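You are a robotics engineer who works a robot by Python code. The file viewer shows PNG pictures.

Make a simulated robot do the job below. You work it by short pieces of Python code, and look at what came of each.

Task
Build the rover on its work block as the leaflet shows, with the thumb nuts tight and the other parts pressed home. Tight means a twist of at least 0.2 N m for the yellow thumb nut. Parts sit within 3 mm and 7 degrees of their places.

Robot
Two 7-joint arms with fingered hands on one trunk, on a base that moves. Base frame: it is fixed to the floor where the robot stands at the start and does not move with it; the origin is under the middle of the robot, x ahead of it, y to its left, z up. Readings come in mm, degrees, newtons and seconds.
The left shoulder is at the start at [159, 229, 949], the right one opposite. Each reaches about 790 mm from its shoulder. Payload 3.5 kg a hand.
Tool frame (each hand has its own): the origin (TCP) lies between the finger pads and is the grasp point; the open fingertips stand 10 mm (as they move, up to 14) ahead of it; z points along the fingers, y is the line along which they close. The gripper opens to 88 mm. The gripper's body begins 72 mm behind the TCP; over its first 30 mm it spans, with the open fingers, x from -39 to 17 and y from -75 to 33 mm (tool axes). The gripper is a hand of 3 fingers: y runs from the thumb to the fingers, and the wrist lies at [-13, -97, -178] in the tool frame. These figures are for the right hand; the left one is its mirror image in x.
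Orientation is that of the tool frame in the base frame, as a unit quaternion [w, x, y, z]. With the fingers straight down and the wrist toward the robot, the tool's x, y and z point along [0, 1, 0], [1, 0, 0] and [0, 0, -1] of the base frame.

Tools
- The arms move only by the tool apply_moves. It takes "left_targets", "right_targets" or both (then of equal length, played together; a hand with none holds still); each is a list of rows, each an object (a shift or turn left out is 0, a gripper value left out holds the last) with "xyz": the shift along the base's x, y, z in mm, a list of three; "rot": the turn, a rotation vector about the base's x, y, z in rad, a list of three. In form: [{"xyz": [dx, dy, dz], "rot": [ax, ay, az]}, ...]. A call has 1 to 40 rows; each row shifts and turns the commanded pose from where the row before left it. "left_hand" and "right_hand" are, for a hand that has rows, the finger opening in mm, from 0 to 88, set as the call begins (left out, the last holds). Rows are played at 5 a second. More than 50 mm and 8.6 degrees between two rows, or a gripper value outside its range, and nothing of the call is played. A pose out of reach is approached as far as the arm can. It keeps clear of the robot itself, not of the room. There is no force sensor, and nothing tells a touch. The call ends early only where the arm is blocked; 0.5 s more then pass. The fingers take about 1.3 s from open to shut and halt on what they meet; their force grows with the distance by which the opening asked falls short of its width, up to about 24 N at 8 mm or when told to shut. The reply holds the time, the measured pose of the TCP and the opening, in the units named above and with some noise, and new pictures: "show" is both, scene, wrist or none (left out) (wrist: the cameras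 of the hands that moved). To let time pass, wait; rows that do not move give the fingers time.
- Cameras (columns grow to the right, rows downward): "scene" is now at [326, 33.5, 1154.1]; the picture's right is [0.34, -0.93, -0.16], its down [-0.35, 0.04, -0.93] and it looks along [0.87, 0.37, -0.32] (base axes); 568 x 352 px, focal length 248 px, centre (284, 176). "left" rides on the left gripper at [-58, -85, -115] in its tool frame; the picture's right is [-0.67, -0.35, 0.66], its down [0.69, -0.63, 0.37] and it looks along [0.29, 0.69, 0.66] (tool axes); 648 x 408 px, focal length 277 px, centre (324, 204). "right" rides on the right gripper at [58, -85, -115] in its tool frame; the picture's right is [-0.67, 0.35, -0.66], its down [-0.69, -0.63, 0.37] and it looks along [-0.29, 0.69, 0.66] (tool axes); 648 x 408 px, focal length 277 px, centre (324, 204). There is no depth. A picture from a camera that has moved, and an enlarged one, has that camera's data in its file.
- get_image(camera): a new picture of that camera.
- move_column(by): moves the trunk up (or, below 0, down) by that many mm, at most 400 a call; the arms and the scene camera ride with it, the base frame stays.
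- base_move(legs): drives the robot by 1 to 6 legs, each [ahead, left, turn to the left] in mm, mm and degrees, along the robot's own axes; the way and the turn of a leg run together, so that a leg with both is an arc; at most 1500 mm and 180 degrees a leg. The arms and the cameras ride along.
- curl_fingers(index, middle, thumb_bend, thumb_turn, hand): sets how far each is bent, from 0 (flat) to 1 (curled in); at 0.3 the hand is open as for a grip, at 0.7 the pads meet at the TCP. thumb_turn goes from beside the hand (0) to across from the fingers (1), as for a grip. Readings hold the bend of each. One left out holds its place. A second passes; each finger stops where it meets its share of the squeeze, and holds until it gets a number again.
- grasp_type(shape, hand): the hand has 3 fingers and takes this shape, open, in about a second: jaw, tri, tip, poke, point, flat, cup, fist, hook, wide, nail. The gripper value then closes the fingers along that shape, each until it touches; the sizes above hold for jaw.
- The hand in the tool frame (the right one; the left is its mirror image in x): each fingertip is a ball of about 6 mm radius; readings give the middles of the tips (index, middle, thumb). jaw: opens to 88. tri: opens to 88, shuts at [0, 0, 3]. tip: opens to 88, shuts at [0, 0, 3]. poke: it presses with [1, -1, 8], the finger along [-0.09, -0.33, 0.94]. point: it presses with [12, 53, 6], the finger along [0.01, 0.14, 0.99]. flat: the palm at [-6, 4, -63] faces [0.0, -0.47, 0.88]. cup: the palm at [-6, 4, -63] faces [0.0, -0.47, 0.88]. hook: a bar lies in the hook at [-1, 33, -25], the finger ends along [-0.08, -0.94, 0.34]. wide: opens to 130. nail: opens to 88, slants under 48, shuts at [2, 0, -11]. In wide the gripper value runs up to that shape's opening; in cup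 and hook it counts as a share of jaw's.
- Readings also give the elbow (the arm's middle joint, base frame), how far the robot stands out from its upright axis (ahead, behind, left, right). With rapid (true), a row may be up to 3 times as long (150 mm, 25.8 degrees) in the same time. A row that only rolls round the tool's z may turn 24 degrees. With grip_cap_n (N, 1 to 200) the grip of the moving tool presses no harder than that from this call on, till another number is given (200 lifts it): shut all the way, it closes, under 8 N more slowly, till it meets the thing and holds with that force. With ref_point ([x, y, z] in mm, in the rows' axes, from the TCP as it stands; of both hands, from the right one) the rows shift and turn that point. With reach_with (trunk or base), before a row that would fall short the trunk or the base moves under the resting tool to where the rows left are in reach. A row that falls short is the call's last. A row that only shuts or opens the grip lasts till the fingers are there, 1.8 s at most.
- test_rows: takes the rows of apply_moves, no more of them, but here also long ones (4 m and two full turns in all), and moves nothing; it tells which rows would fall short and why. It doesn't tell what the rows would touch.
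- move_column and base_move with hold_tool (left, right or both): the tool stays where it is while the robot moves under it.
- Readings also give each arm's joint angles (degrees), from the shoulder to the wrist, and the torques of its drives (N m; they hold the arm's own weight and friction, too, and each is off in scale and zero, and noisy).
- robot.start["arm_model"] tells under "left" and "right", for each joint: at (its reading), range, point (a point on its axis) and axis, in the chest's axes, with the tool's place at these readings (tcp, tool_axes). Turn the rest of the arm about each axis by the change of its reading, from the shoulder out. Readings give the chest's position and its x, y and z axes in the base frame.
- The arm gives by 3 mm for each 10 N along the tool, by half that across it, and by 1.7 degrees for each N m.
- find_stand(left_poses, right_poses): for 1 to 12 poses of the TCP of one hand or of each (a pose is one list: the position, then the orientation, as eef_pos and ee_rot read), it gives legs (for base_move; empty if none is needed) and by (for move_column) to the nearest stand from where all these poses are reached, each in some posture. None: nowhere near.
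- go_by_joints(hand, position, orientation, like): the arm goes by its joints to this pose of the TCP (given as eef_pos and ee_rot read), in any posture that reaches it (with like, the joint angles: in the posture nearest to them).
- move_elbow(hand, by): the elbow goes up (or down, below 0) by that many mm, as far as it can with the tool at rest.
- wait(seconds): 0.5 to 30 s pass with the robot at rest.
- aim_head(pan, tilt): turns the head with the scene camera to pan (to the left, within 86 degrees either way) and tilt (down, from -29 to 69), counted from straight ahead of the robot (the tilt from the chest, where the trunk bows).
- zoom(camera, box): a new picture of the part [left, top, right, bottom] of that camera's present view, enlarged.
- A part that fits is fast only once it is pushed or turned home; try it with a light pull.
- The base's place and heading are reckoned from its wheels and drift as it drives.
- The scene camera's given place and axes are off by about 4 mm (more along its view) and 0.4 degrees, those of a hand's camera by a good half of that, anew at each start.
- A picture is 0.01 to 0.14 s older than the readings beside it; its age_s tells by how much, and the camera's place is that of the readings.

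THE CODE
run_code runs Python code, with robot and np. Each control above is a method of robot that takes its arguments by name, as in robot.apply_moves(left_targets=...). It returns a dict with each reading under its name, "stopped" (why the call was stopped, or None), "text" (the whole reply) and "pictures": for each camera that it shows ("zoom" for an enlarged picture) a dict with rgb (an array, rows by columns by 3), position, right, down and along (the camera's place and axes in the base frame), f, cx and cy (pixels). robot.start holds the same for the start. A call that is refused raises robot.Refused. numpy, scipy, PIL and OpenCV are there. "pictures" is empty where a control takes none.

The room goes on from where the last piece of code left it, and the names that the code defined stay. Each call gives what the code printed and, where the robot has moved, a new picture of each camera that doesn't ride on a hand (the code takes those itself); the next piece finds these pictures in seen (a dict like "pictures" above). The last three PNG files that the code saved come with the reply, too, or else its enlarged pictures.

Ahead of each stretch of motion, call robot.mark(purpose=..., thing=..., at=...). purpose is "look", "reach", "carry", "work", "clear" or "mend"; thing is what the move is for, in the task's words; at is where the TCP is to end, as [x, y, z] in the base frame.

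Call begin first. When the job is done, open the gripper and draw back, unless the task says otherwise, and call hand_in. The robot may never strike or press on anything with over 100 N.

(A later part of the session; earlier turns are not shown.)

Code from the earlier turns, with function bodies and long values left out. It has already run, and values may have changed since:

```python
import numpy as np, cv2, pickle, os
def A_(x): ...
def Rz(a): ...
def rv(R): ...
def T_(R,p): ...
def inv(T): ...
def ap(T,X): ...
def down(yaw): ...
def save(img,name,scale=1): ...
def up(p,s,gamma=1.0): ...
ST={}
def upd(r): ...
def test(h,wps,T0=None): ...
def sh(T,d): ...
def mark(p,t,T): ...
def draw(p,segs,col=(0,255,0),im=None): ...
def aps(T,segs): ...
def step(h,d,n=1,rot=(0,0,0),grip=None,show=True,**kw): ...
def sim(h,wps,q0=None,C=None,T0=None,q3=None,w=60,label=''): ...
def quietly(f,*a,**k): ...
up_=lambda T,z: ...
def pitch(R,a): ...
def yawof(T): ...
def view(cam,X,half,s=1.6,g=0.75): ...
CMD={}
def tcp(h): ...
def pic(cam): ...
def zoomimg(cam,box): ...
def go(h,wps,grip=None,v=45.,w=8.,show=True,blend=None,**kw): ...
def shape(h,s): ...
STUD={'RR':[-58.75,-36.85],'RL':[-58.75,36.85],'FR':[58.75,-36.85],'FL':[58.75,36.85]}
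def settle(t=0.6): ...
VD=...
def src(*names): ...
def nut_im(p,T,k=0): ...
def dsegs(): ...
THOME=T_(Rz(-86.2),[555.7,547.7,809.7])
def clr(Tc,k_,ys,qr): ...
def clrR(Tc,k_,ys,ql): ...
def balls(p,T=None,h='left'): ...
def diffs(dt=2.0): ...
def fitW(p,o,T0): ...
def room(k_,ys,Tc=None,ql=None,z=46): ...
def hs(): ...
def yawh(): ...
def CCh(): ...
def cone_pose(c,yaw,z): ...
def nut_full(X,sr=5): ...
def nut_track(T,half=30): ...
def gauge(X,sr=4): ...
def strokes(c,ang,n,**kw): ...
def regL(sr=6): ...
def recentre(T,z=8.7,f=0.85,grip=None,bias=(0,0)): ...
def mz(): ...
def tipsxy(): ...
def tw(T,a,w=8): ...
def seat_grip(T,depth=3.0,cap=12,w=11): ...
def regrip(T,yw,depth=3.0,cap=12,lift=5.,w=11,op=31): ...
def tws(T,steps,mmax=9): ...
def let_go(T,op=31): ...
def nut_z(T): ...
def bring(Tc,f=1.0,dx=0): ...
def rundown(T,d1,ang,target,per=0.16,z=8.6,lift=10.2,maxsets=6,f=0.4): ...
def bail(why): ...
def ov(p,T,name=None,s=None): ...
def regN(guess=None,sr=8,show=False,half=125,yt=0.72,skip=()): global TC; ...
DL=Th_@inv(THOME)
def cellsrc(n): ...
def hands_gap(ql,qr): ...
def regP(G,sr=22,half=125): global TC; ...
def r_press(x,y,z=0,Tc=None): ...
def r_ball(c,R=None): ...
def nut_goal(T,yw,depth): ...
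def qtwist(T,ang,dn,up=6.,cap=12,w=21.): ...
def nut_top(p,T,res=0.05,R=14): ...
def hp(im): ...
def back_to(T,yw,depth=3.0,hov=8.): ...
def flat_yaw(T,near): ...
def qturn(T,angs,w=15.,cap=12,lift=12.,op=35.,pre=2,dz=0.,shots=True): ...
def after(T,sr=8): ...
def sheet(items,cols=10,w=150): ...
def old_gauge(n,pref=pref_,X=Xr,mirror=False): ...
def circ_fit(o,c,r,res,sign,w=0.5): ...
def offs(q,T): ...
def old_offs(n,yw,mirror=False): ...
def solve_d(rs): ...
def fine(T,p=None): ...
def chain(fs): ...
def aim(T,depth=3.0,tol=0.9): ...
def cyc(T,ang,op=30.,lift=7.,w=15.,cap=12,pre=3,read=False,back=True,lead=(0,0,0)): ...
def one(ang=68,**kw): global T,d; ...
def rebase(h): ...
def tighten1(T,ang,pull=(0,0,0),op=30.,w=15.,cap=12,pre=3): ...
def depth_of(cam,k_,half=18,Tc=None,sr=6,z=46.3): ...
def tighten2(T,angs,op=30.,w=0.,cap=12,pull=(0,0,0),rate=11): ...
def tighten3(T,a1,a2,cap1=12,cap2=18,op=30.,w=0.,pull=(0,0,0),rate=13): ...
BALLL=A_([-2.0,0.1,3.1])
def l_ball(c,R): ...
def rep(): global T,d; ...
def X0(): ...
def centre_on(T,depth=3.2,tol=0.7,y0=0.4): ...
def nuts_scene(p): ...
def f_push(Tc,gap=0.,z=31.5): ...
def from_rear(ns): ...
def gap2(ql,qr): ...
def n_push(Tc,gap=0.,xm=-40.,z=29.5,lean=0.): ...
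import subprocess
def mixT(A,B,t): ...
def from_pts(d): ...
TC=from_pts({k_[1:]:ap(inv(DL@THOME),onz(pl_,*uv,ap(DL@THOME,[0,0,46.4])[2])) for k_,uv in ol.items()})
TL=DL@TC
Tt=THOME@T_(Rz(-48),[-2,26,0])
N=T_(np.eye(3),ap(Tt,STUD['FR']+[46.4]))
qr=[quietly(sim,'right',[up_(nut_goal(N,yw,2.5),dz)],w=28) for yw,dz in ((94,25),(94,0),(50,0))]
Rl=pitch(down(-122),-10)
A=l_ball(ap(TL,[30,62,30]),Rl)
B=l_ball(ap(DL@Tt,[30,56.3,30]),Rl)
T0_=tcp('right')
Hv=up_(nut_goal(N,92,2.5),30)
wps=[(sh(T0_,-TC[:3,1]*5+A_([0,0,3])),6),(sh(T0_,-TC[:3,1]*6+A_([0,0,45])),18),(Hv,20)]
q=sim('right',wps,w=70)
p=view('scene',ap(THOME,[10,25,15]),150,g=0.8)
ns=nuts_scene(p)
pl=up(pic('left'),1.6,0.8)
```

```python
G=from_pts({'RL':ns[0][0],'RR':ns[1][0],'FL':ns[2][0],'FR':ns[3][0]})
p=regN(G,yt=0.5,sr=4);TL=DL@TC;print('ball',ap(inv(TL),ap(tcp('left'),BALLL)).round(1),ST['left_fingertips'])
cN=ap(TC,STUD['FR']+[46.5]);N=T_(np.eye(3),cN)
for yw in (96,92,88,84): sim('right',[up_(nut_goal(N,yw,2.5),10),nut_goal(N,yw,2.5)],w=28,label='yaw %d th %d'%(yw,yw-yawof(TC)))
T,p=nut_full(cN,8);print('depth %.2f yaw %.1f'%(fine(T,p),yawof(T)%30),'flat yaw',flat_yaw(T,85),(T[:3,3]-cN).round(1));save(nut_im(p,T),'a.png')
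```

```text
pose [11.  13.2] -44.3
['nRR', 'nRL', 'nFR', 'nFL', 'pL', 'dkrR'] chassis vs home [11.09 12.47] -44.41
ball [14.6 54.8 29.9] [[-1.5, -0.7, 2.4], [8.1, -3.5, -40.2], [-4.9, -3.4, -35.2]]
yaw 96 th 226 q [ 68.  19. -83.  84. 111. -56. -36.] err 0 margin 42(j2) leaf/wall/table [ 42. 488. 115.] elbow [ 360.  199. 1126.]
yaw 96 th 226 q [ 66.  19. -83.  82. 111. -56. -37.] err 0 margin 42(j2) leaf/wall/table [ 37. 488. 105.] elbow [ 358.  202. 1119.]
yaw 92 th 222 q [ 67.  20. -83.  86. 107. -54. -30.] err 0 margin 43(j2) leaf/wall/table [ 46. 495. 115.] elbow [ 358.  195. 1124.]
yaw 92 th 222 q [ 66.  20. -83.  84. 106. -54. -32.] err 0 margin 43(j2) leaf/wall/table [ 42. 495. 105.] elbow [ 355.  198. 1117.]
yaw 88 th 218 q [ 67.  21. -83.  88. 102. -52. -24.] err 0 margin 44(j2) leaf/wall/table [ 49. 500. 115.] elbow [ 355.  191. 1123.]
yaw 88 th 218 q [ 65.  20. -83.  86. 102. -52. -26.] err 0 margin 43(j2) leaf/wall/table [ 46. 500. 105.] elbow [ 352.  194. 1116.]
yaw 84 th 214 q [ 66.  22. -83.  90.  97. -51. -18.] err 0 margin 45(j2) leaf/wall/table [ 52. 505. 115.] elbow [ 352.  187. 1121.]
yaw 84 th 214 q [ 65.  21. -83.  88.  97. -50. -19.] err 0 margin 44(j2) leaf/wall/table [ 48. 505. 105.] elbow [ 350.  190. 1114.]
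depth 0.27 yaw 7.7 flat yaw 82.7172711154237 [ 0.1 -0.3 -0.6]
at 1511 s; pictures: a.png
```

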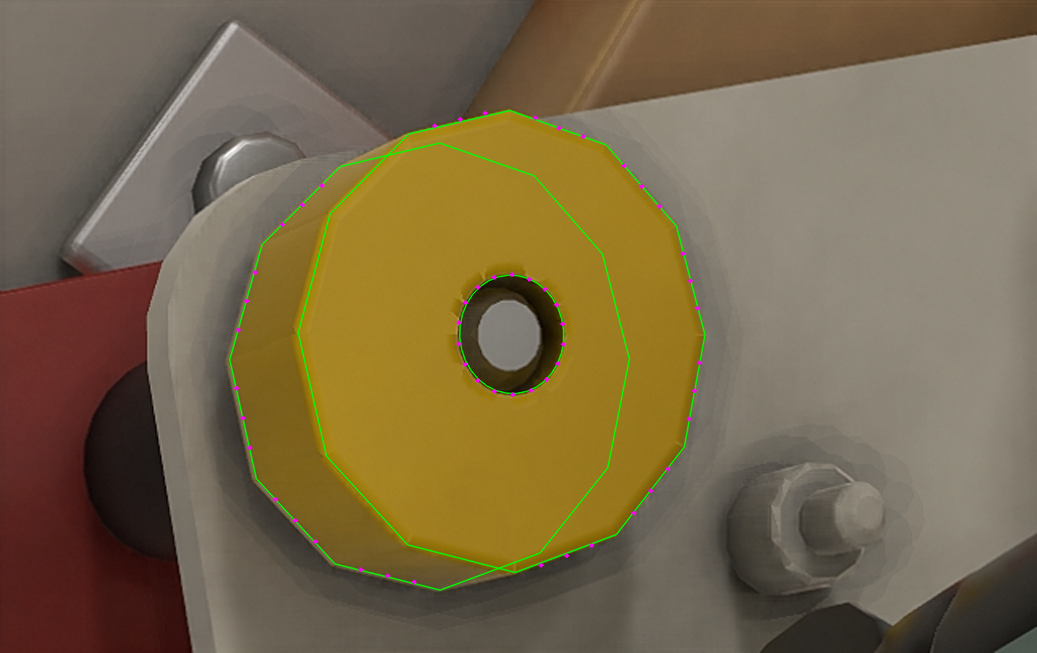

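```python
rel0=(yawof(T)-yawof(TC))%30;print('rel yaw',rel0)
Tls=l_ball(ap(TL,[-28,55.4,30]),Rl);wl=[(l_ball(ap(TL,[10,59.5,30]),Rl),5),(l_ball(ap(TL,[-24,59.5,30]),Rl),12),(Tls,4)]
ql=sim('left',wl,w=20);mark('reach','deck (a finger as a stop for the chassis)',Tls);go('left',wl,show=False)
Tg=nut_goal(T,96,2.5);mark('reach','front right thumb nut',Tg);shape('right','jaw')
go('right',[(up_(Tg,22),12),(up_(Tg,10),5)],grip=28,show=False);settle(0.4);rebase('right');rebase('left')
print(ST['right_fingertips'],hands_gap(A_(ST['left_joint angles']),A_(ST['right_joint angles'])))
p=regN(skip=('FR',),yt=0.5,sr=4);print('ball',ap(inv(DL@TC),ap(tcp('left'),BALLL)).round(1));save(draw(p,aps(TC,dsegs())),'a.png')
T,p=nut_full(cN,6);print('depth %.2f yaw %.1f'%(fine(T,p),yawof(T)%30),ap(inv(tcp('right')),T[:3,3]).round(1));save(nut_im(p,T),'b.png');save(up(pic('left'),1.6,0.8)['rgb'],'c.png')
```

```text
rel yaw 18.324977171110817
 q [ 64.  44. -88.  72. -55.  54.  71.] err 0 margin 59(j3) leaf/wall/table [103. 308.  86.] elbow [ 560.  798. 1151.]
 q [ 64.  45. -88.  68. -53.  59.  65.] err 0 margin 59(j3) leaf/wall/table [134. 284.  86.] elbow [ 560.  806. 1154.]
 q [ 63.  46. -88.  69. -53.  59.  64.] err 0 margin 59(j3) leaf/wall/table [139. 284.  86.] elbow [ 559.  811. 1155.]
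jaw [[4.7, 49.6, 1.3], [-8.8, 46.3, 3.6], [-0.1, -49.7, 0.8]]
[[4.9, 19.0, 3.3], [-9.7, 20.1, 3.5], [0.6, -19.8, 1.5]] (85, 9, 2)
['nRR', 'nRL', 'pL'] chassis vs home [10.93 12.78] -44.64
ball [-27.1  57.8  29.5]
depth 0.30 yaw 7.2 [-2.8  0.6  9.8]
at 1515 s; pictures: scene, a.png, b.png, c.png
```

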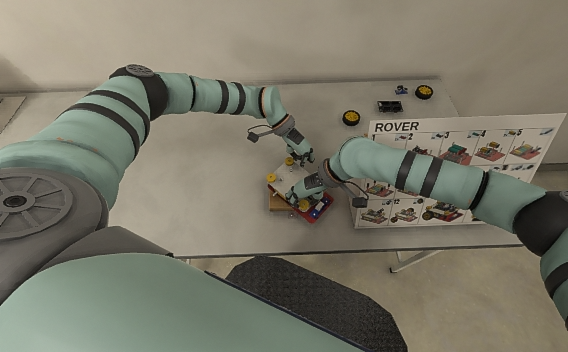

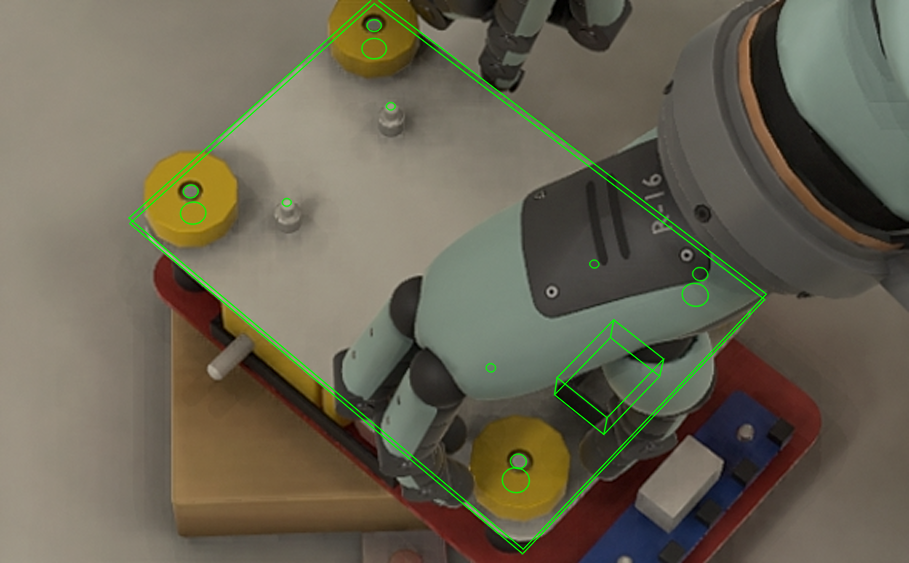

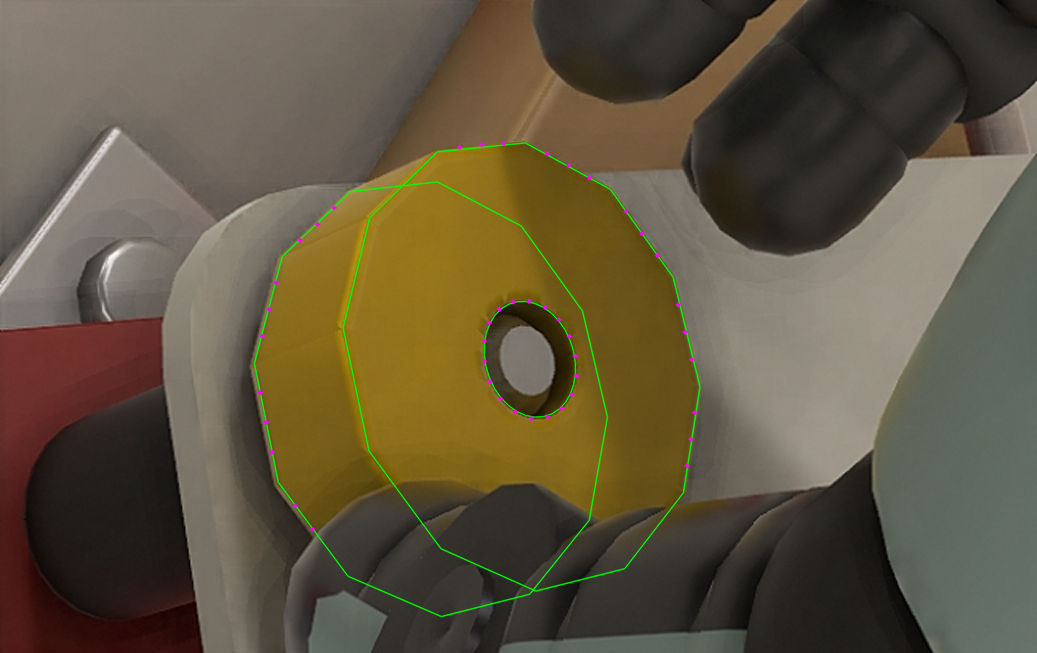

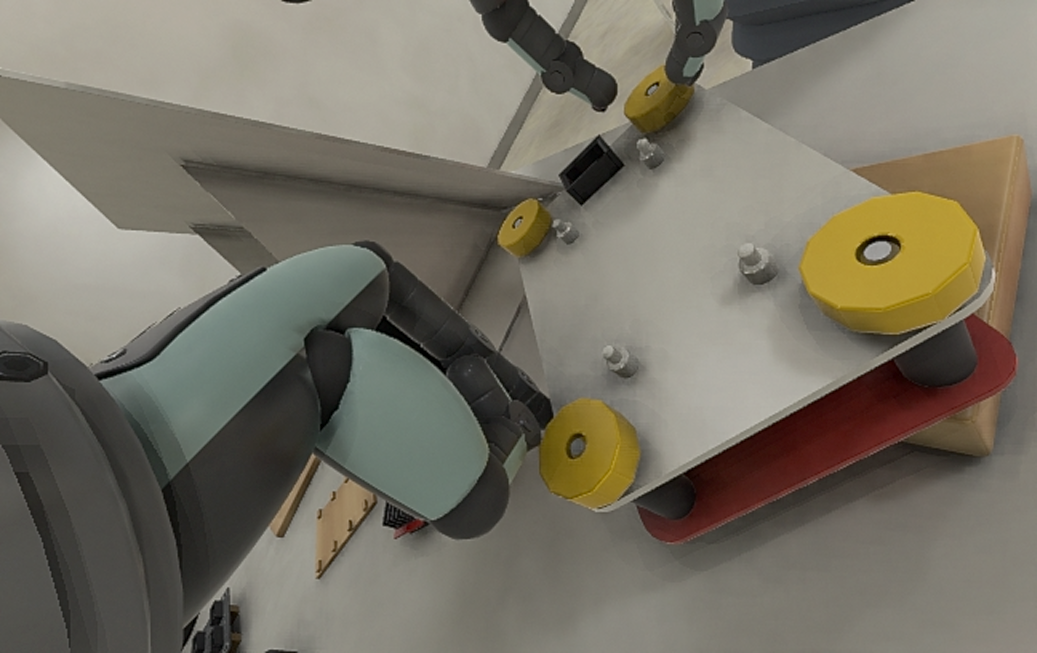

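```python
step('left',-TL[:3,1]*2.6,1,show=False)
mark('work','front right thumb nut',nut_goal(T,96,2.5));T,p=centre_on(T,2.5,tol=0.6)
rel0=(yawof(T)-yawof(TC))%30;print('rel yaw',rel0)
tighten3(T,18,24,cap2=16,op=28);rep();print('rel yaw',(yawof(T)-yawof(TC))%30)
```

```text
depth 0.30
 corr [-0.6  0.4 -9.6] in tool [-3.3  0.6  0.3] yaw 6.4 flat off 15
 corr [ 1.1  0.3 -0.1] in tool [-1.7  0.2 -0.3] yaw 6.3 flat off 15
rel yaw 17.149241506699013
t 1.7 hand 78 w 19.0 tips [[6.9, 12.3], [-9.0, 15.9], [-3.7, -15.3]] stop [-1.4, -0.2, 2.2]
t 2.5 hand 54 w 17.9 tips [[5.8, 12.6], [-10.4, 16.1], [-5.4, -15.3]] stop [-1.4, -0.2, 2.2]
   twist 0.267 / 0.255 F [ 3.5 -1.7  1.5]
tip depth 0.28 (76) yaw 27.7 fit 39 off [-0.2 -2.6 -8.5] t 1523.5
nut moved [-2.3 -1.9 -0. ] turned 8.6 (mod 30)
depth 0.27
['nRR', 'nRL'] chassis vs home [11.76 11.14] -44.21
stop ball [-28.2  55.5  29.1]
rel yaw 8.094109169431476
at 1524 s; pictures: scene, b.png, a.png
```

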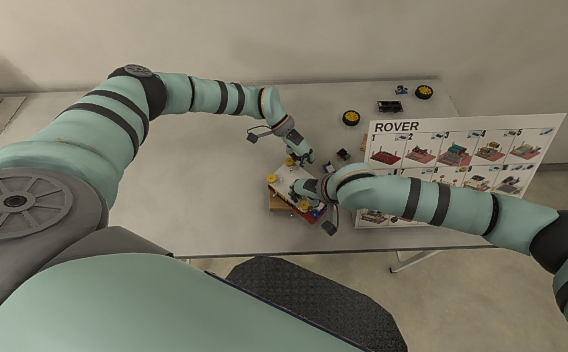

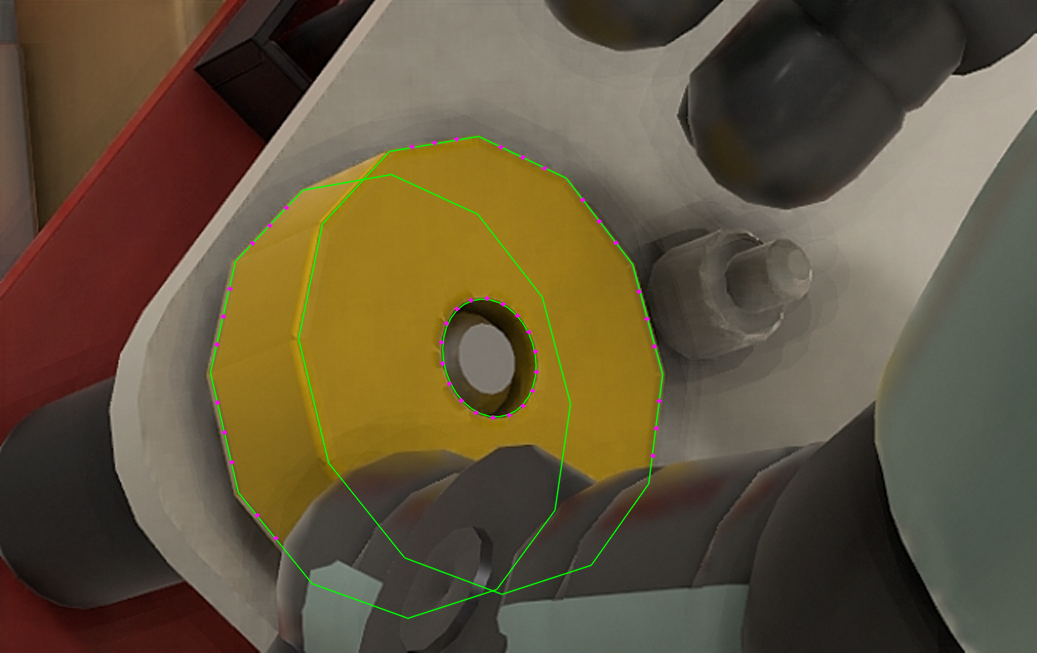

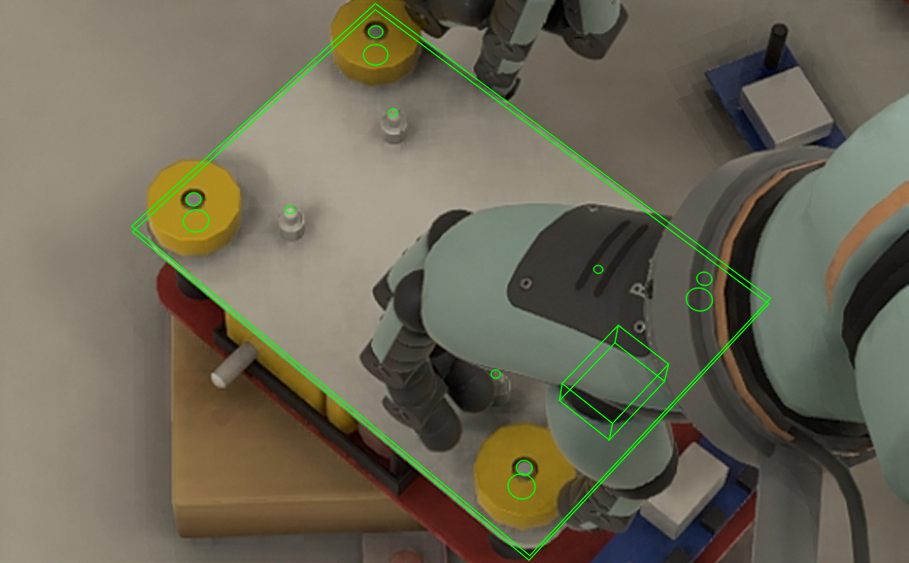

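```python
def pushsim(P,b0,b1,xc=10.,c=40.,mu=0.6,n=60):
    """quasi-static push by a ball on the far edge; P=(x,y,yaw) in the home frame; ball from b0 to b1"""
    P=A_(P,float).copy();b0=A_(b0,float);b1=A_(b1,float)
    for i in range(n):
        b=b0+(b1-b0)*i/n;v=(b1-b0)/n;R=Rz(P[2])[:2,:2];r=R.T@(b-P[:2])-[xc,0];r[1]-=5.5;v=R.T@v
        if v[1]>=0: continue
        Mx=np.eye(2)+np.outer([-r[1],r[0]],[-r[1],r[0]])/c**2;f=np.linalg.solve(Mx,v)
        if abs(f[0])>-mu*f[1]: f=A_([np.sign(f[0])*mu,-1.]);f*=v[1]/(Mx@f)[1]
        w_=(r[0]*f[1]-r[1]*f[0])/c**2;P[:2]+=R@(f+A_([0,-xc*w_]));P[2]+=np.degrees(w_)
    return P,Rz(P[2])[:2,:2].T@(b1-P[:2])
D=inv(THOME)@TC;P=[D[0,3],D[1,3],yawof(D)];b0=ap(D,[-44,55.5,0])[:2];print(P,b0)
for b1 in ([-20,62],[-30,55],[-45,50],[-45,45],[-55,45],[-40,40]): print(b1,[x.round(1) for x in pushsim(P,b0,b1)])
for x0 in (-28,-44,-55):
  b0=ap(D,[x0,55.5,0])[:2];best=min(((np.linalg.norm((pushsim(P,b0,[bx,by],n=25)[0]-[0,0,0])*[1,1,3]),bx,by) for bx in range(-80,0,4) for by in range(20,70,3)));print(x0,best,pushsim(P,b0,best[1:]))
```

```text
[np.float64(11.756500897088188), np.float64(11.140064665972204), np.float64(-44.205785805780856)] [18.91 81.6 ]
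Traceback (most recent call last):
  File "code526", line 12, in <module>
    for b1 in ([-20,62],[-30,55],[-45,50],[-45,45],[-55,45],[-40,40]): print(b1,[x.round(1) for x in pushsim(P,b0,b1)])
                                                                                                     ~~~~~~~^^^^^^^^^
  File "code526", line 3, in pushsim
    P=A_(P,float).copy();b0=A_(b0,float);b1=A_(b1,float)
      ~~^^^^^^^^^
TypeError: A_() takes 1 positional argument but 2 were given
at 1524 s; pictures: none, as the robot has not moved
```

```python
def pushsim(P,b0,b1,xc=10.,c=40.,mu=0.6,n=60):
    """quasi-static push by a ball on the far edge; P=(x,y,yaw) in the home frame; ball from b0 to b1"""
    P=A_(P).copy();b0=A_(b0);b1=A_(b1)
    for i in range(n):
        b=b0+(b1-b0)*i/n;v=(b1-b0)/n;R=Rz(P[2])[:2,:2];r=R.T@(b-P[:2])-[xc,0];r[1]-=5.5;v=R.T@v
        if v[1]>=0: continue
        Mx=np.eye(2)+np.outer([-r[1],r[0]],[-r[1],r[0]])/c**2;f=np.linalg.solve(Mx,v)
        if abs(f[0])>-mu*f[1]: f=A_([np.sign(f[0])*mu,-1.]);f*=v[1]/(Mx@f)[1]
        w_=(r[0]*f[1]-r[1]*f[0])/c**2;P[:2]+=R@(f+A_([0,-xc*w_]));P[2]+=np.degrees(w_)
    return P,Rz(P[2])[:2,:2].T@(b1-P[:2])
for x0 in (-28,-44):
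  b0=ap(D,[x0,55.5,0])[:2];best=min(((np.linalg.norm((pushsim(P,b0,[bx,by],n=25)[0]-[0,0,0])*[1,1,3]),bx,by) for bx in range(-80,0,4) for by in range(20,70,3)));print(x0,b0,best,pushsim(P,b0,best[1:]))
  for mu in (0.3,1.): print(pushsim(P,b0,best[1:],mu=mu))
```

```text
-28 [30.38 70.45] (np.float64(11.281139511959582), -80, 50) (array([-6.62, -8.01, -1.41]), array([-74.79,  56.18]))
(array([ -4.46, -10.31,  -3.04]), array([-78.64,  56.21]))
(array([-8.53, -6.18, -0.02]), array([-71.49,  56.16]))
-44 [18.91 81.6 ] (np.float64(8.458317027230464), -80, 50) (array([-3.67, -7.11, -0.76]), array([-77.08,  56.09]))
(array([-1.74, -8.85, -1.98]), array([-80.25,  56.11]))
(array([-5.48, -5.61,  0.36]), array([-74.18,  56.07]))
at 1524 s; pictures: none, as the robot has not moved
```

```python
b0=ap(D,[-28,55.5,0])[:2]
for b1 in ([-50,42],[-56,44],[-60,45],[-56,47]): print(b1,[x.round(1) for x in pushsim(P,b0,b1)])
Hr=up_(n_push(THOME@T_(np.eye(3),[-4,-16,0]),6,xm=-46),55);T0_=tcp('right');wr_=[(up_(T0_,20),12),(Hr,25)]
q=sim('right',wr_+[up_(Hr,-55)],w=80);qr=quietly(sim,'right',wr_,w=80)
b1=A_([-54,45.]);Rl2=pitch(down(-108),-10);bm=b0+(b1-b0)*0.55
wl=[(l_ball(ap(DL@THOME,[bm[0],bm[1],30]),pitch(down(-114),-10)),7),(l_ball(ap(DL@THOME,[b1[0],b1[1],30]),Rl2),7)]
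ql=sim('left',wl,w=20);print(hands_gap(ql,qr),hands_gap(quietly(sim,'left',wl[:1],w=20),qr),pushsim(P,b0,bm))
mark('clear','front right thumb nut',Hr);go('right',wr_,grip=64,grip_cap_n=200,show=False)
mark('work','chassis (swing it straight on its block)',wl[-1][0]);go('left',wl[:1],show=False);settle(0.2)
p=view('scene',ap(THOME,[5,5,15]),150,g=0.8);ns=nuts_scene(p);print(ns);save(p['rgb'],'a.png')
```

```text
[-50, 42] [array([ -7.8, -14. ,  -0.1]), array([-42.3,  55.9])]
[-56, 44] [array([ -7.6, -12.2,  -0.3]), array([-48.7,  56. ])]
[-60, 45] [array([ -7.4, -11.4,  -0.4]), array([-52.9,  56. ])]
[-56, 47] [array([ -7.1, -10.4,  -1.7]), array([-50.5,  56. ])]
 q [ 66.  25. -84. 104.  62. -53.  41.] err 0 margin 40(j4) leaf/wall/table [ 91. 491. 137.] elbow [ 347.  172. 1127.]
 q [ 72.  18. -84.  90. 111. -56. -31.] err 0 margin 41(j2) leaf/wall/table [ 87. 505. 139.] elbow [ 373.  211. 1143.]
 q [ 64.  14. -84.  83. 107. -56. -37.] err 0 margin 37(j2) leaf/wall/table [ 65. 506.  90.] elbow [ 357.  224. 1102.]
 q [ 58.  57. -87.  83. -52.  48.  73.] err 0 margin 60(j3) leaf/wall/table [173. 312.  86.] elbow [ 544.  871. 1165.]
 q [ 55.  65. -87.  91. -49.  40.  76.] err 0 margin 53(j4) leaf/wall/table [204. 334.  86.] elbow [ 527.  910. 1176.]
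(97, 9, 10) (105, 3, 3) (array([ -3.15,  -4.56, -14.97]), array([-28.2 ,  55.62]))
[(array([-27.2,  40.1]), 4.8, np.int32(4274)), (array([ 74.7, -19.4]), 2.4, np.int32(2704)), (array([-64.3, -23.7]), 5.0, np.int32(3336)), (array([-36. , -70.1]), 2.2, np.int32(956)), (array([ 37.5, -83. ]), 6.0, np.int32(5838))]
at 1528 s; pictures: scene, a.png
```

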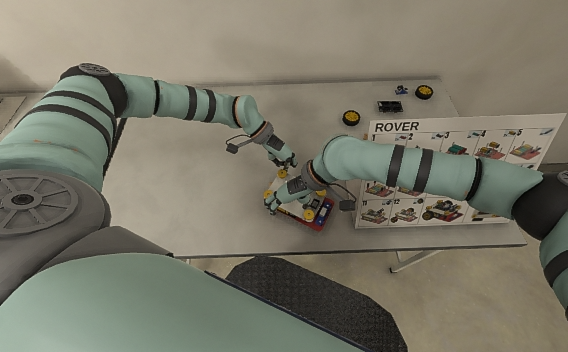

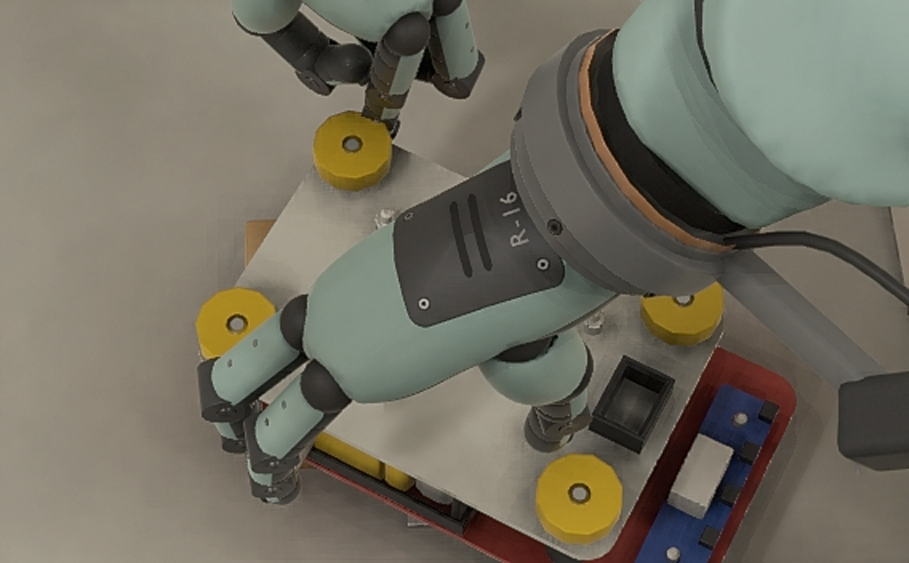

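```python
G=from_pts({'RL':ns[0][0],'RR':ns[2][0],'FR':ns[4][0]});p=regN(G,yt=0.5,sr=4,skip=('FL',));TL=DL@TC;rebase('left')
bl=ap(inv(TL),ap(tcp('left'),BALLL));print('ball',bl.round(1))
Tt=THOME@T_(Rz(1),[-5,0,0])
def rows_for(h,Ts):
    rows=[];Tp=tcp(h)
    for T in Ts: rows.append({'xyz':[float(x) for x in T[:3,3]-Tp[:3,3]],'rot':[float(x) for x in rv(T[:3,:3]@Tp[:3,:3].T)]});Tp=T
    return rows
def go2(Tl,Tr,**kw):
    r=upd(robot.apply_moves(left_targets=rows_for('left',Tl),right_targets=rows_for('right',Tr),**kw))
    if r['stopped'] or 'out of reach' in r['text'] or 'blocked' in r['text']: CMD.clear();print(r['text'][:600]);raise RuntimeError('move fell short')
    CMD['left']=Tl[-1].copy();CMD['right']=Tr[-1].copy();return r
P0_=n_push(TC,5,xm=-38);wr_=[(up_(P0_,32),20),(P0_,10)]
qr=sim('right',wr_+[n_push(Tt,0,xm=-38)],w=80);ql=sim('left',[l_ball(ap(DL@Tt,[-50,56.5,30]),Rl2)],w=20);print(hands_gap(ql,qr),hands_gap(A_(ST['left_joint angles']),quietly(sim,'right',wr_,w=80)))
mark('reach','deck (near edge, to turn the chassis with both hands)',P0_);go('right',wr_,show=False);settle(0.3);rebase('right')
print(ap(inv(TC)@tcp('right'),A_(ST['right_fingertips'])).round(1))
p=view('scene',ap(THOME,[5,-20,15]),150,g=0.8);save(draw(p,aps(TC,dsegs())+balls(p,tcp('right'),'right')),'a.png');save(draw(up(pic('right'),1.6,0.8),aps(TC,dsegs())),'b.png')
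```

```text
pose [  5.1 -21.4] -30.2
['nRR', 'nRL', 'nFR', 'pL', 'pR', 'dkrL', 'dkfL'] chassis vs home [  4.95 -21.63] -30.29
ball [-57.6  56.   30.2]
 q [ 65.  17. -86.  98.  70. -50.  21.] err 0 margin 40(j2) leaf/wall/table [ 97. 522. 122.] elbow [ 357.  208. 1111.]
 q [ 60.  16. -86.  94.  68. -48.  16.] err 0 margin 39(j2) leaf/wall/table [107. 523.  90.] elbow [ 345.  214. 1086.]
 q [ 67.  13. -86.  77. 115. -56. -44.] err 0 margin 36(j2) leaf/wall/table [ 46. 482.  90.] elbow [ 368.  232. 1113.]
 q [ 55.  65. -86.  89. -49.  42.  74.] err 0 margin 55(j4) leaf/wall/table [210. 323.  86.] elbow [ 529.  909. 1174.]
(69, 9, 3) (80, 9, 3)
[[-38.  -75.8  28.6]
 [-38.5 -62.5  28.7]
 [ 38.5 -62.4  27. ]]
at 1531 s; pictures: scene, a.png, b.png
```

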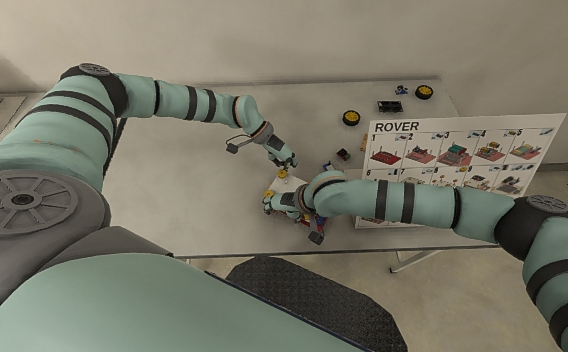

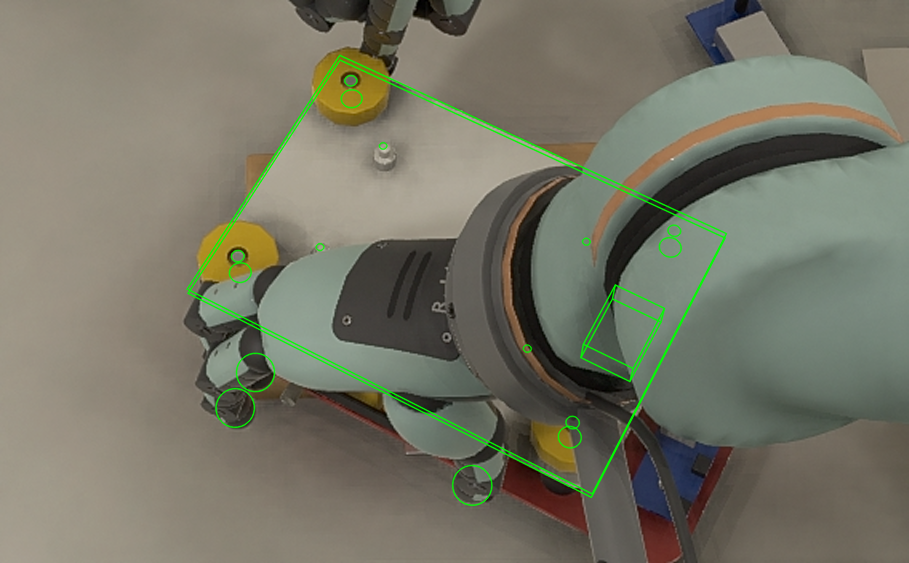

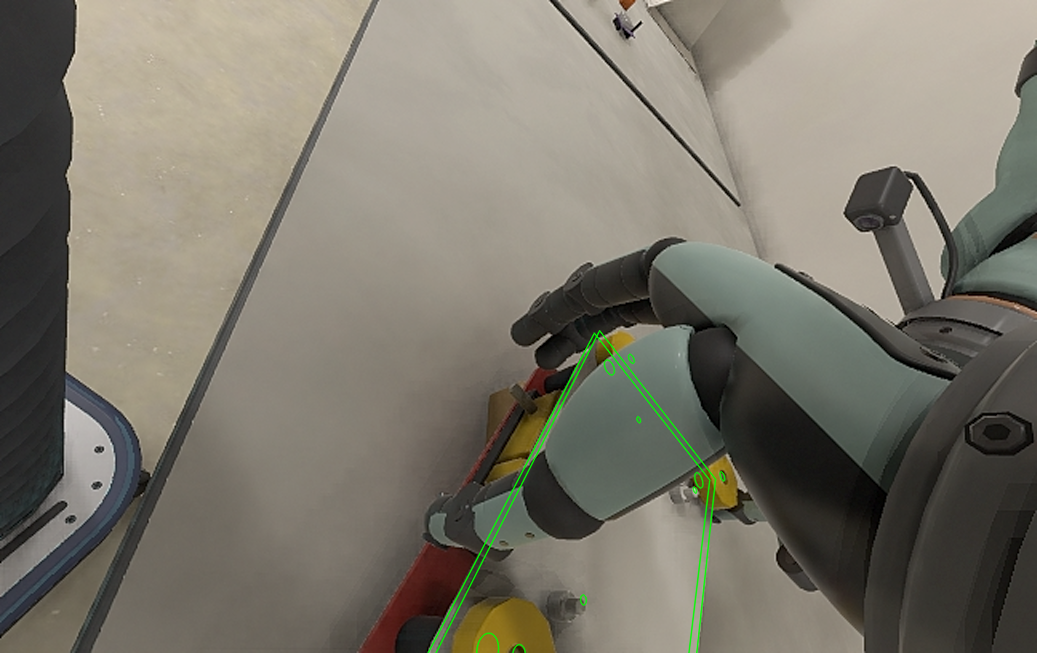

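```python
def Lb(Tc,x,y,yw): return l_ball(ap(DL@Tc,[x,y,30.5]),pitch(down(yw),-10))
y0=-114
Tl=[Lb(TC,-52,58.5,y0),Lb(TC,-42,58,y0)];Tr=[n_push(TC,2,xm=-38,z=30.3),n_push(TC,0,xm=-38,z=30.8)]
n=9
for i in range(1,n+1):
    Tc=mixT(TC,Tt,i/n);Tl.append(Lb(Tc,-42,57.2,y0+6*i/n));Tr.append(n_push(Tc,0,xm=-38,z=30.8))
Tl+=[Lb(Tt,-42,60,y0+6)];Tr+=[n_push(Tt,3,xm=-38,z=30.8)]
mark('work','chassis (turn it straight and centre it on its block)',Tr[-1]);go2(Tl,Tr);settle(0.3)
p=view('scene',ap(THOME,[5,0,15]),150,g=0.8);save(draw(p,aps(Tt,dsegs())),'a.png');print(nuts_scene(p));save(draw(up(pic('left'),1.6,0.8),aps(DL@Tt,dsegs())),'b.png')
```

```text
[(array([-33.7,  39.6]), 4.8, np.int32(4441)), (array([-51. , -21.1]), 1.6, np.int32(1295)), (array([ 79. , -42.2]), 5.3, np.int32(5014))]
at 1533 s; pictures: scene, a.png, b.png
```

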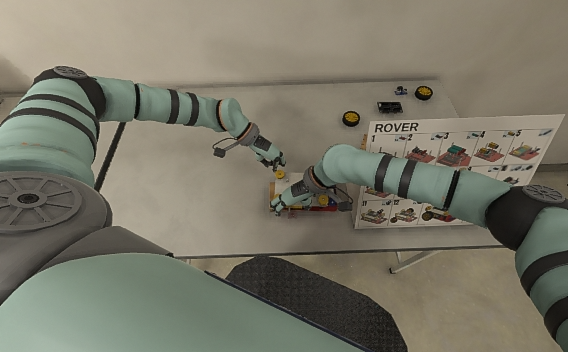

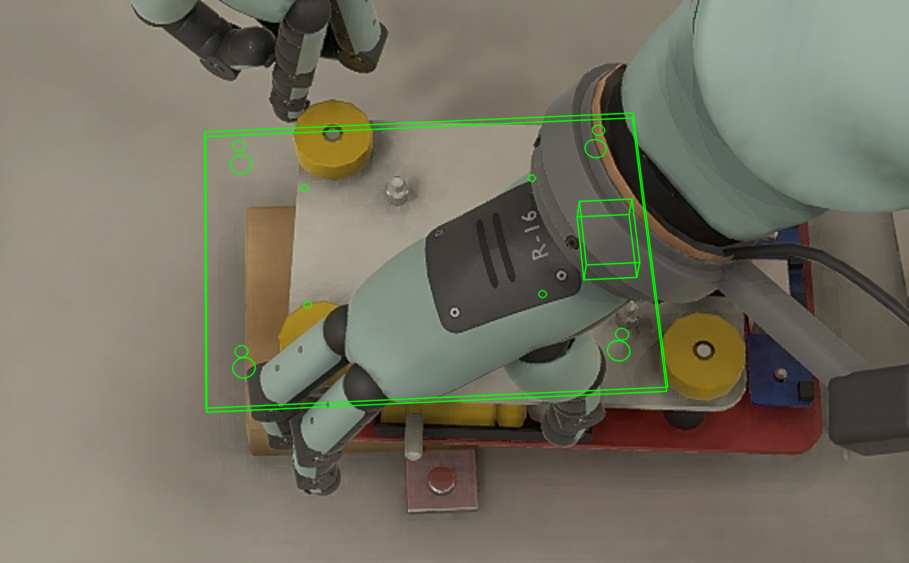

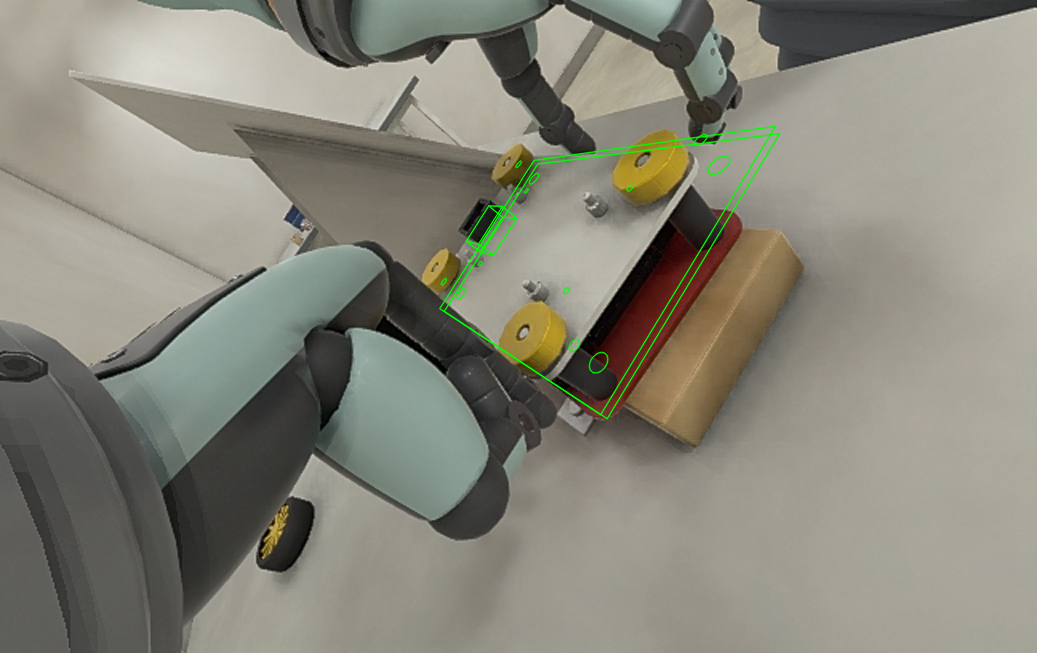

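```python
ns=nuts_scene(p);G=from_pts({'RL':ns[0][0],'FR':ns[2][0]});p=regN(G,yt=0.5,sr=4,skip=('FL','RR'))
Tt=THOME@T_(Rz(0),[-1,-1,0]);T0_=tcp('right')
F0=f_push(TC,5)
wps=[(sh(T0_,-TC[:3,1]*3+A_([0,0,38])),15),(T_(down(40),ap(TC,[55,-35,72])),22),(up_(F0,32),22),(F0,10),(f_push(Tt,-0.7),5)]
sim('right',wps,w=40);ql=A_(ST['left_joint angles']);print([hands_gap(ql,quietly(sim,'right',wps[:i+1],w=26)) for i in range(5)]);t=test('right',[w for w,_ in wps])
mark('reach','deck (front edge, to centre the chassis)',F0)
go('right',wps[:1],show=False);go('right',wps[1:4],grip=26,w=8.4,show=False);settle(0.3);rebase('right');print(ap(inv(TC)@tcp('right'),A_(ST['right_fingertips'])).round(1))
p=view('scene',ap(THOME,[35,0,15]),150,g=0.8);save(draw(p,aps(TC,dsegs())+balls(p,tcp('right'),'right')),'a.png');save(draw(up(pic('right'),1.6,0.8),aps(TC,dsegs())),'b.png')
```

```text
pose [22.6 -1.3] -3.9
['nRL', 'nFR', 'pR', 'dkfL'] chassis vs home [22.41 -1.46] -4.02
 q [ 73.  16. -88.  83. 118. -54. -40.] err 0 margin 39(j2) leaf/wall/table [ 64. 488. 129.] elbow [ 377.  220. 1149.]
 q [ 68.  30. -88. 104.  54. -53.  58.] err 0 margin 40(j4) leaf/wall/table [ 54. 485. 129.] elbow [ 338.  149. 1143.]
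 q [  68.   17.  -88.   97.   56. -101.  118.] err 0 margin 39(j4) leaf/wall/table [ 33. 454. 123.] elbow [ 363.  211. 1125.]
 q [ 63.  15. -88.  92.  50. -98. 115.] err 0 margin 38(j2) leaf/wall/table [ 35. 454.  91.] elbow [ 351.  218. 1099.]
 q [ 64.  11. -88.  89.  49. -95. 111.] err 0 margin 34(j2) leaf/wall/table [ 65. 447.  91.] elbow [ 357.  238. 1097.]
[(85, 9, 10), (91, 9, 9), (108, 10, 9), (106, 10, 9), (76, 10, 9)]
every row is in reach
right fingertips at the last pose, as now bent (base frame): [[598.0, 472.0, 842.0], [597.0, 458.0, 844.0], [522.0, 471.0, 841.0]]
[[ 83.2  18.   30.2]
 [ 96.5  15.4  33. ]
 [ 83.6 -21.3  30.6]]
at 1539 s; pictures: scene, a.png, b.png
```

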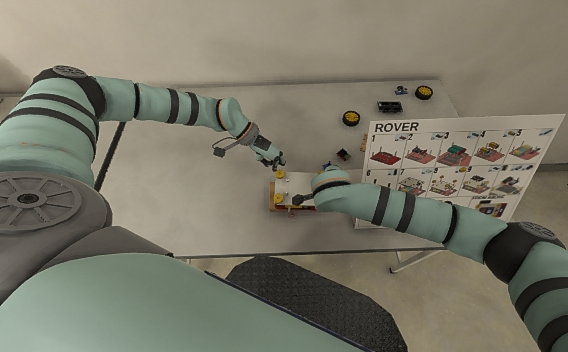

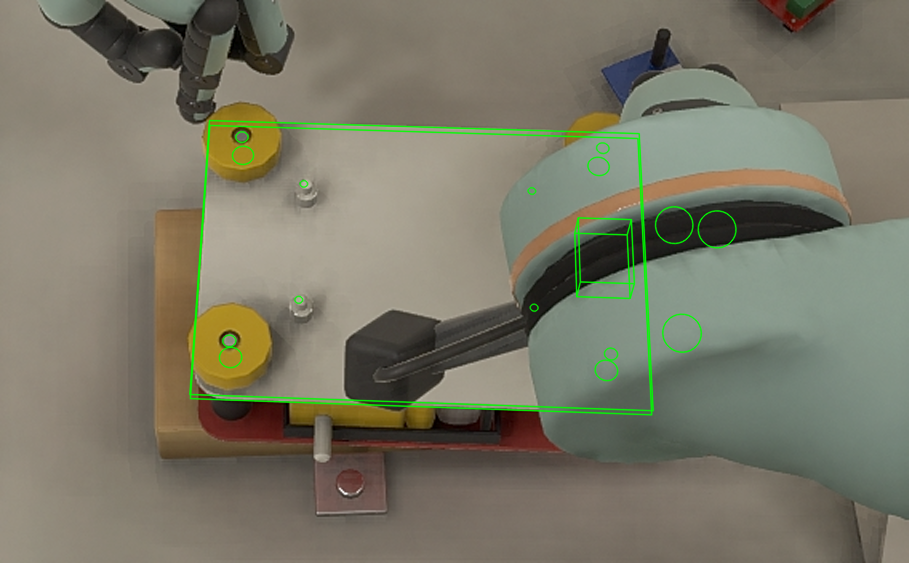

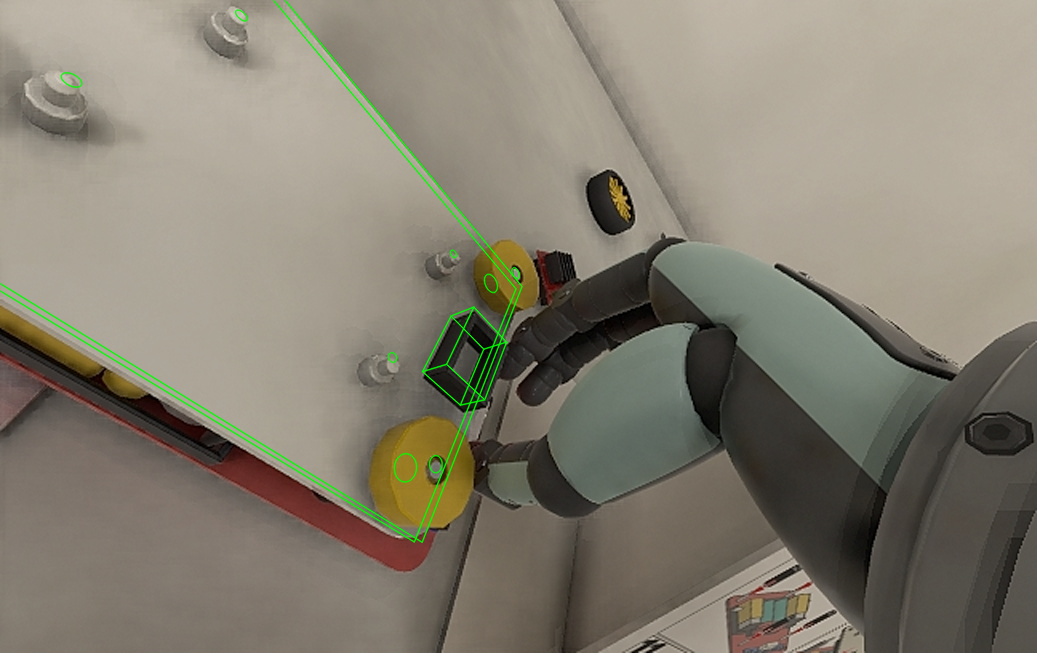

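```python
Tt=THOME@T_(Rz(1),[-2,0,0]);F1=f_push(Tt,-0.3,z=32)
mark('work','chassis (centre it on its block)',F1)
go('right',[(F1,6),(f_push(Tt,4,z=33),5)],show=False);settle(0.2)
p=view('scene',ap(THOME,[5,0,15]),150,g=0.8);save(draw(p,aps(Tt,dsegs())),'a.png');print(nuts_scene(p));save(draw(up(pic('left'),1.6,0.8),aps(DL@Tt,dsegs())),'b.png')
```

```text
[(array([-63.5,  36.9]), 5.3, np.int32(4614)), (array([84.8, 30.2]), 1.6, np.int32(3819)), (array([-62.4, -37.1]), 5.9, np.int32(5280)), (array([-27.9, -64.6]), 2.1, np.int32(1981))]
at 1541 s; pictures: scene, a.png, b.png
```

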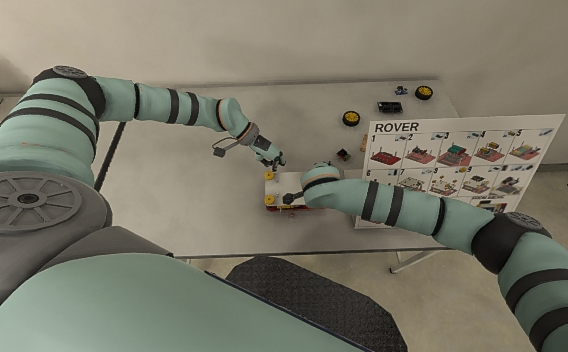

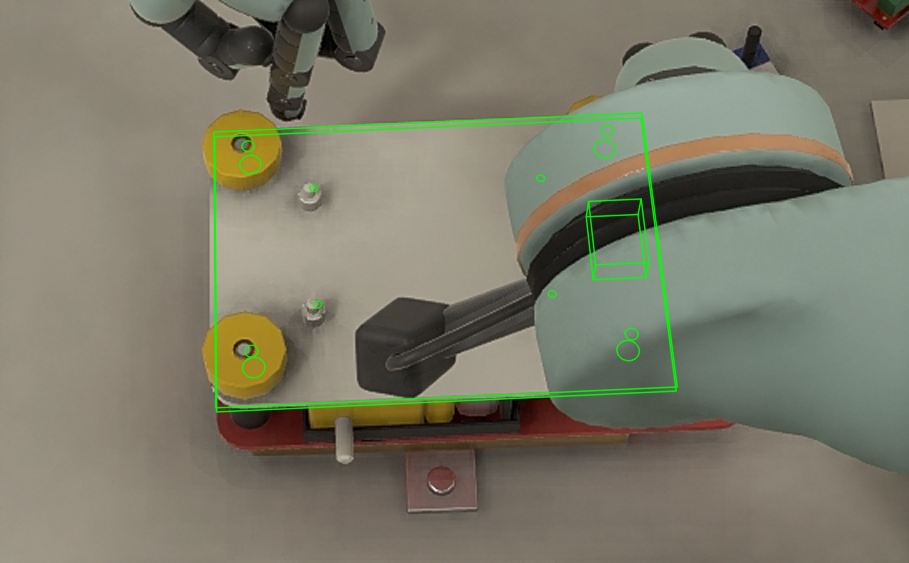

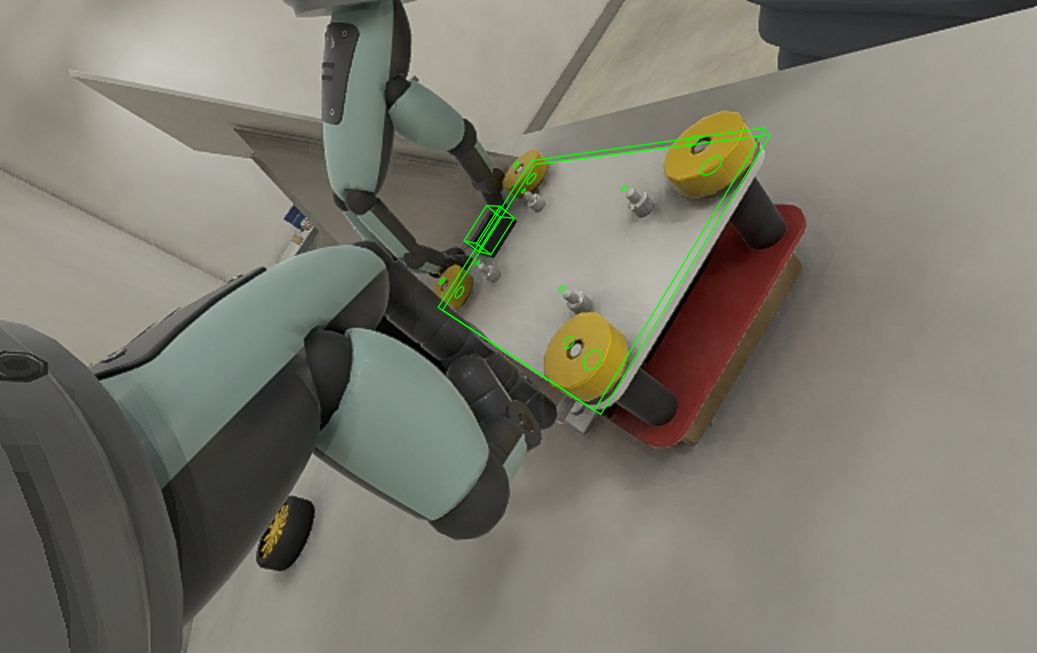

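```python
ns=nuts_scene(p);G=from_pts({'RL':ns[0][0],'RR':ns[2][0]});p=regN(G,yt=0.5,sr=4,skip=('FL','FR'))
import os,glob
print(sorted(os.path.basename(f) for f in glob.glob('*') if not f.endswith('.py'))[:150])
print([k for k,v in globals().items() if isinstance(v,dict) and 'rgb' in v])
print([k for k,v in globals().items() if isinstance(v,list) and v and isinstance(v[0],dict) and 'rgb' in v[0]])
z=zoomimg('scene',[330,70,450,144]);save(up(z,2,0.8)['rgb'],'a.png')
save(VD[0]['rgb'],'b.png');save(VD[1]['rgb'],'c.png')
```

```text
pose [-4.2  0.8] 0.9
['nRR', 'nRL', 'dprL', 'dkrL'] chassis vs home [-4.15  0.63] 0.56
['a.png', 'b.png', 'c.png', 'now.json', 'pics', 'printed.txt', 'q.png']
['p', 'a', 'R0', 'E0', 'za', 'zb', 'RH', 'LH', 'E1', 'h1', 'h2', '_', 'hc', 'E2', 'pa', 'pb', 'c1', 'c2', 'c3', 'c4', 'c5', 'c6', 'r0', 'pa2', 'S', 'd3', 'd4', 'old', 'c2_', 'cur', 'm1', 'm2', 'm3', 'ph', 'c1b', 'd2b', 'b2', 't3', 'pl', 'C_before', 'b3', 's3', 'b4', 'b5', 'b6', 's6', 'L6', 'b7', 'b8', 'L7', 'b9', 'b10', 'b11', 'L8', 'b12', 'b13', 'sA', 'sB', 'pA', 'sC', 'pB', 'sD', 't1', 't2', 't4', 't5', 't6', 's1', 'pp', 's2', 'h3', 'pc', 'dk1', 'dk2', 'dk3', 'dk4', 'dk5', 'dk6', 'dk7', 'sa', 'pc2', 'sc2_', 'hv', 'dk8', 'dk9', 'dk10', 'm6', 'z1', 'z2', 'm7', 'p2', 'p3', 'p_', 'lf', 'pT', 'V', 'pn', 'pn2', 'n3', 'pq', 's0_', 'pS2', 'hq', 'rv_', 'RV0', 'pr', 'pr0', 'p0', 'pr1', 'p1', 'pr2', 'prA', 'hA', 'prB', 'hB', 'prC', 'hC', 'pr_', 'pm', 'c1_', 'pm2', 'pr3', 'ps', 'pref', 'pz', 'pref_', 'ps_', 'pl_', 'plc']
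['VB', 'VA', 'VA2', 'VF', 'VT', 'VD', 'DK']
at 1541 s; pictures: a.png
```

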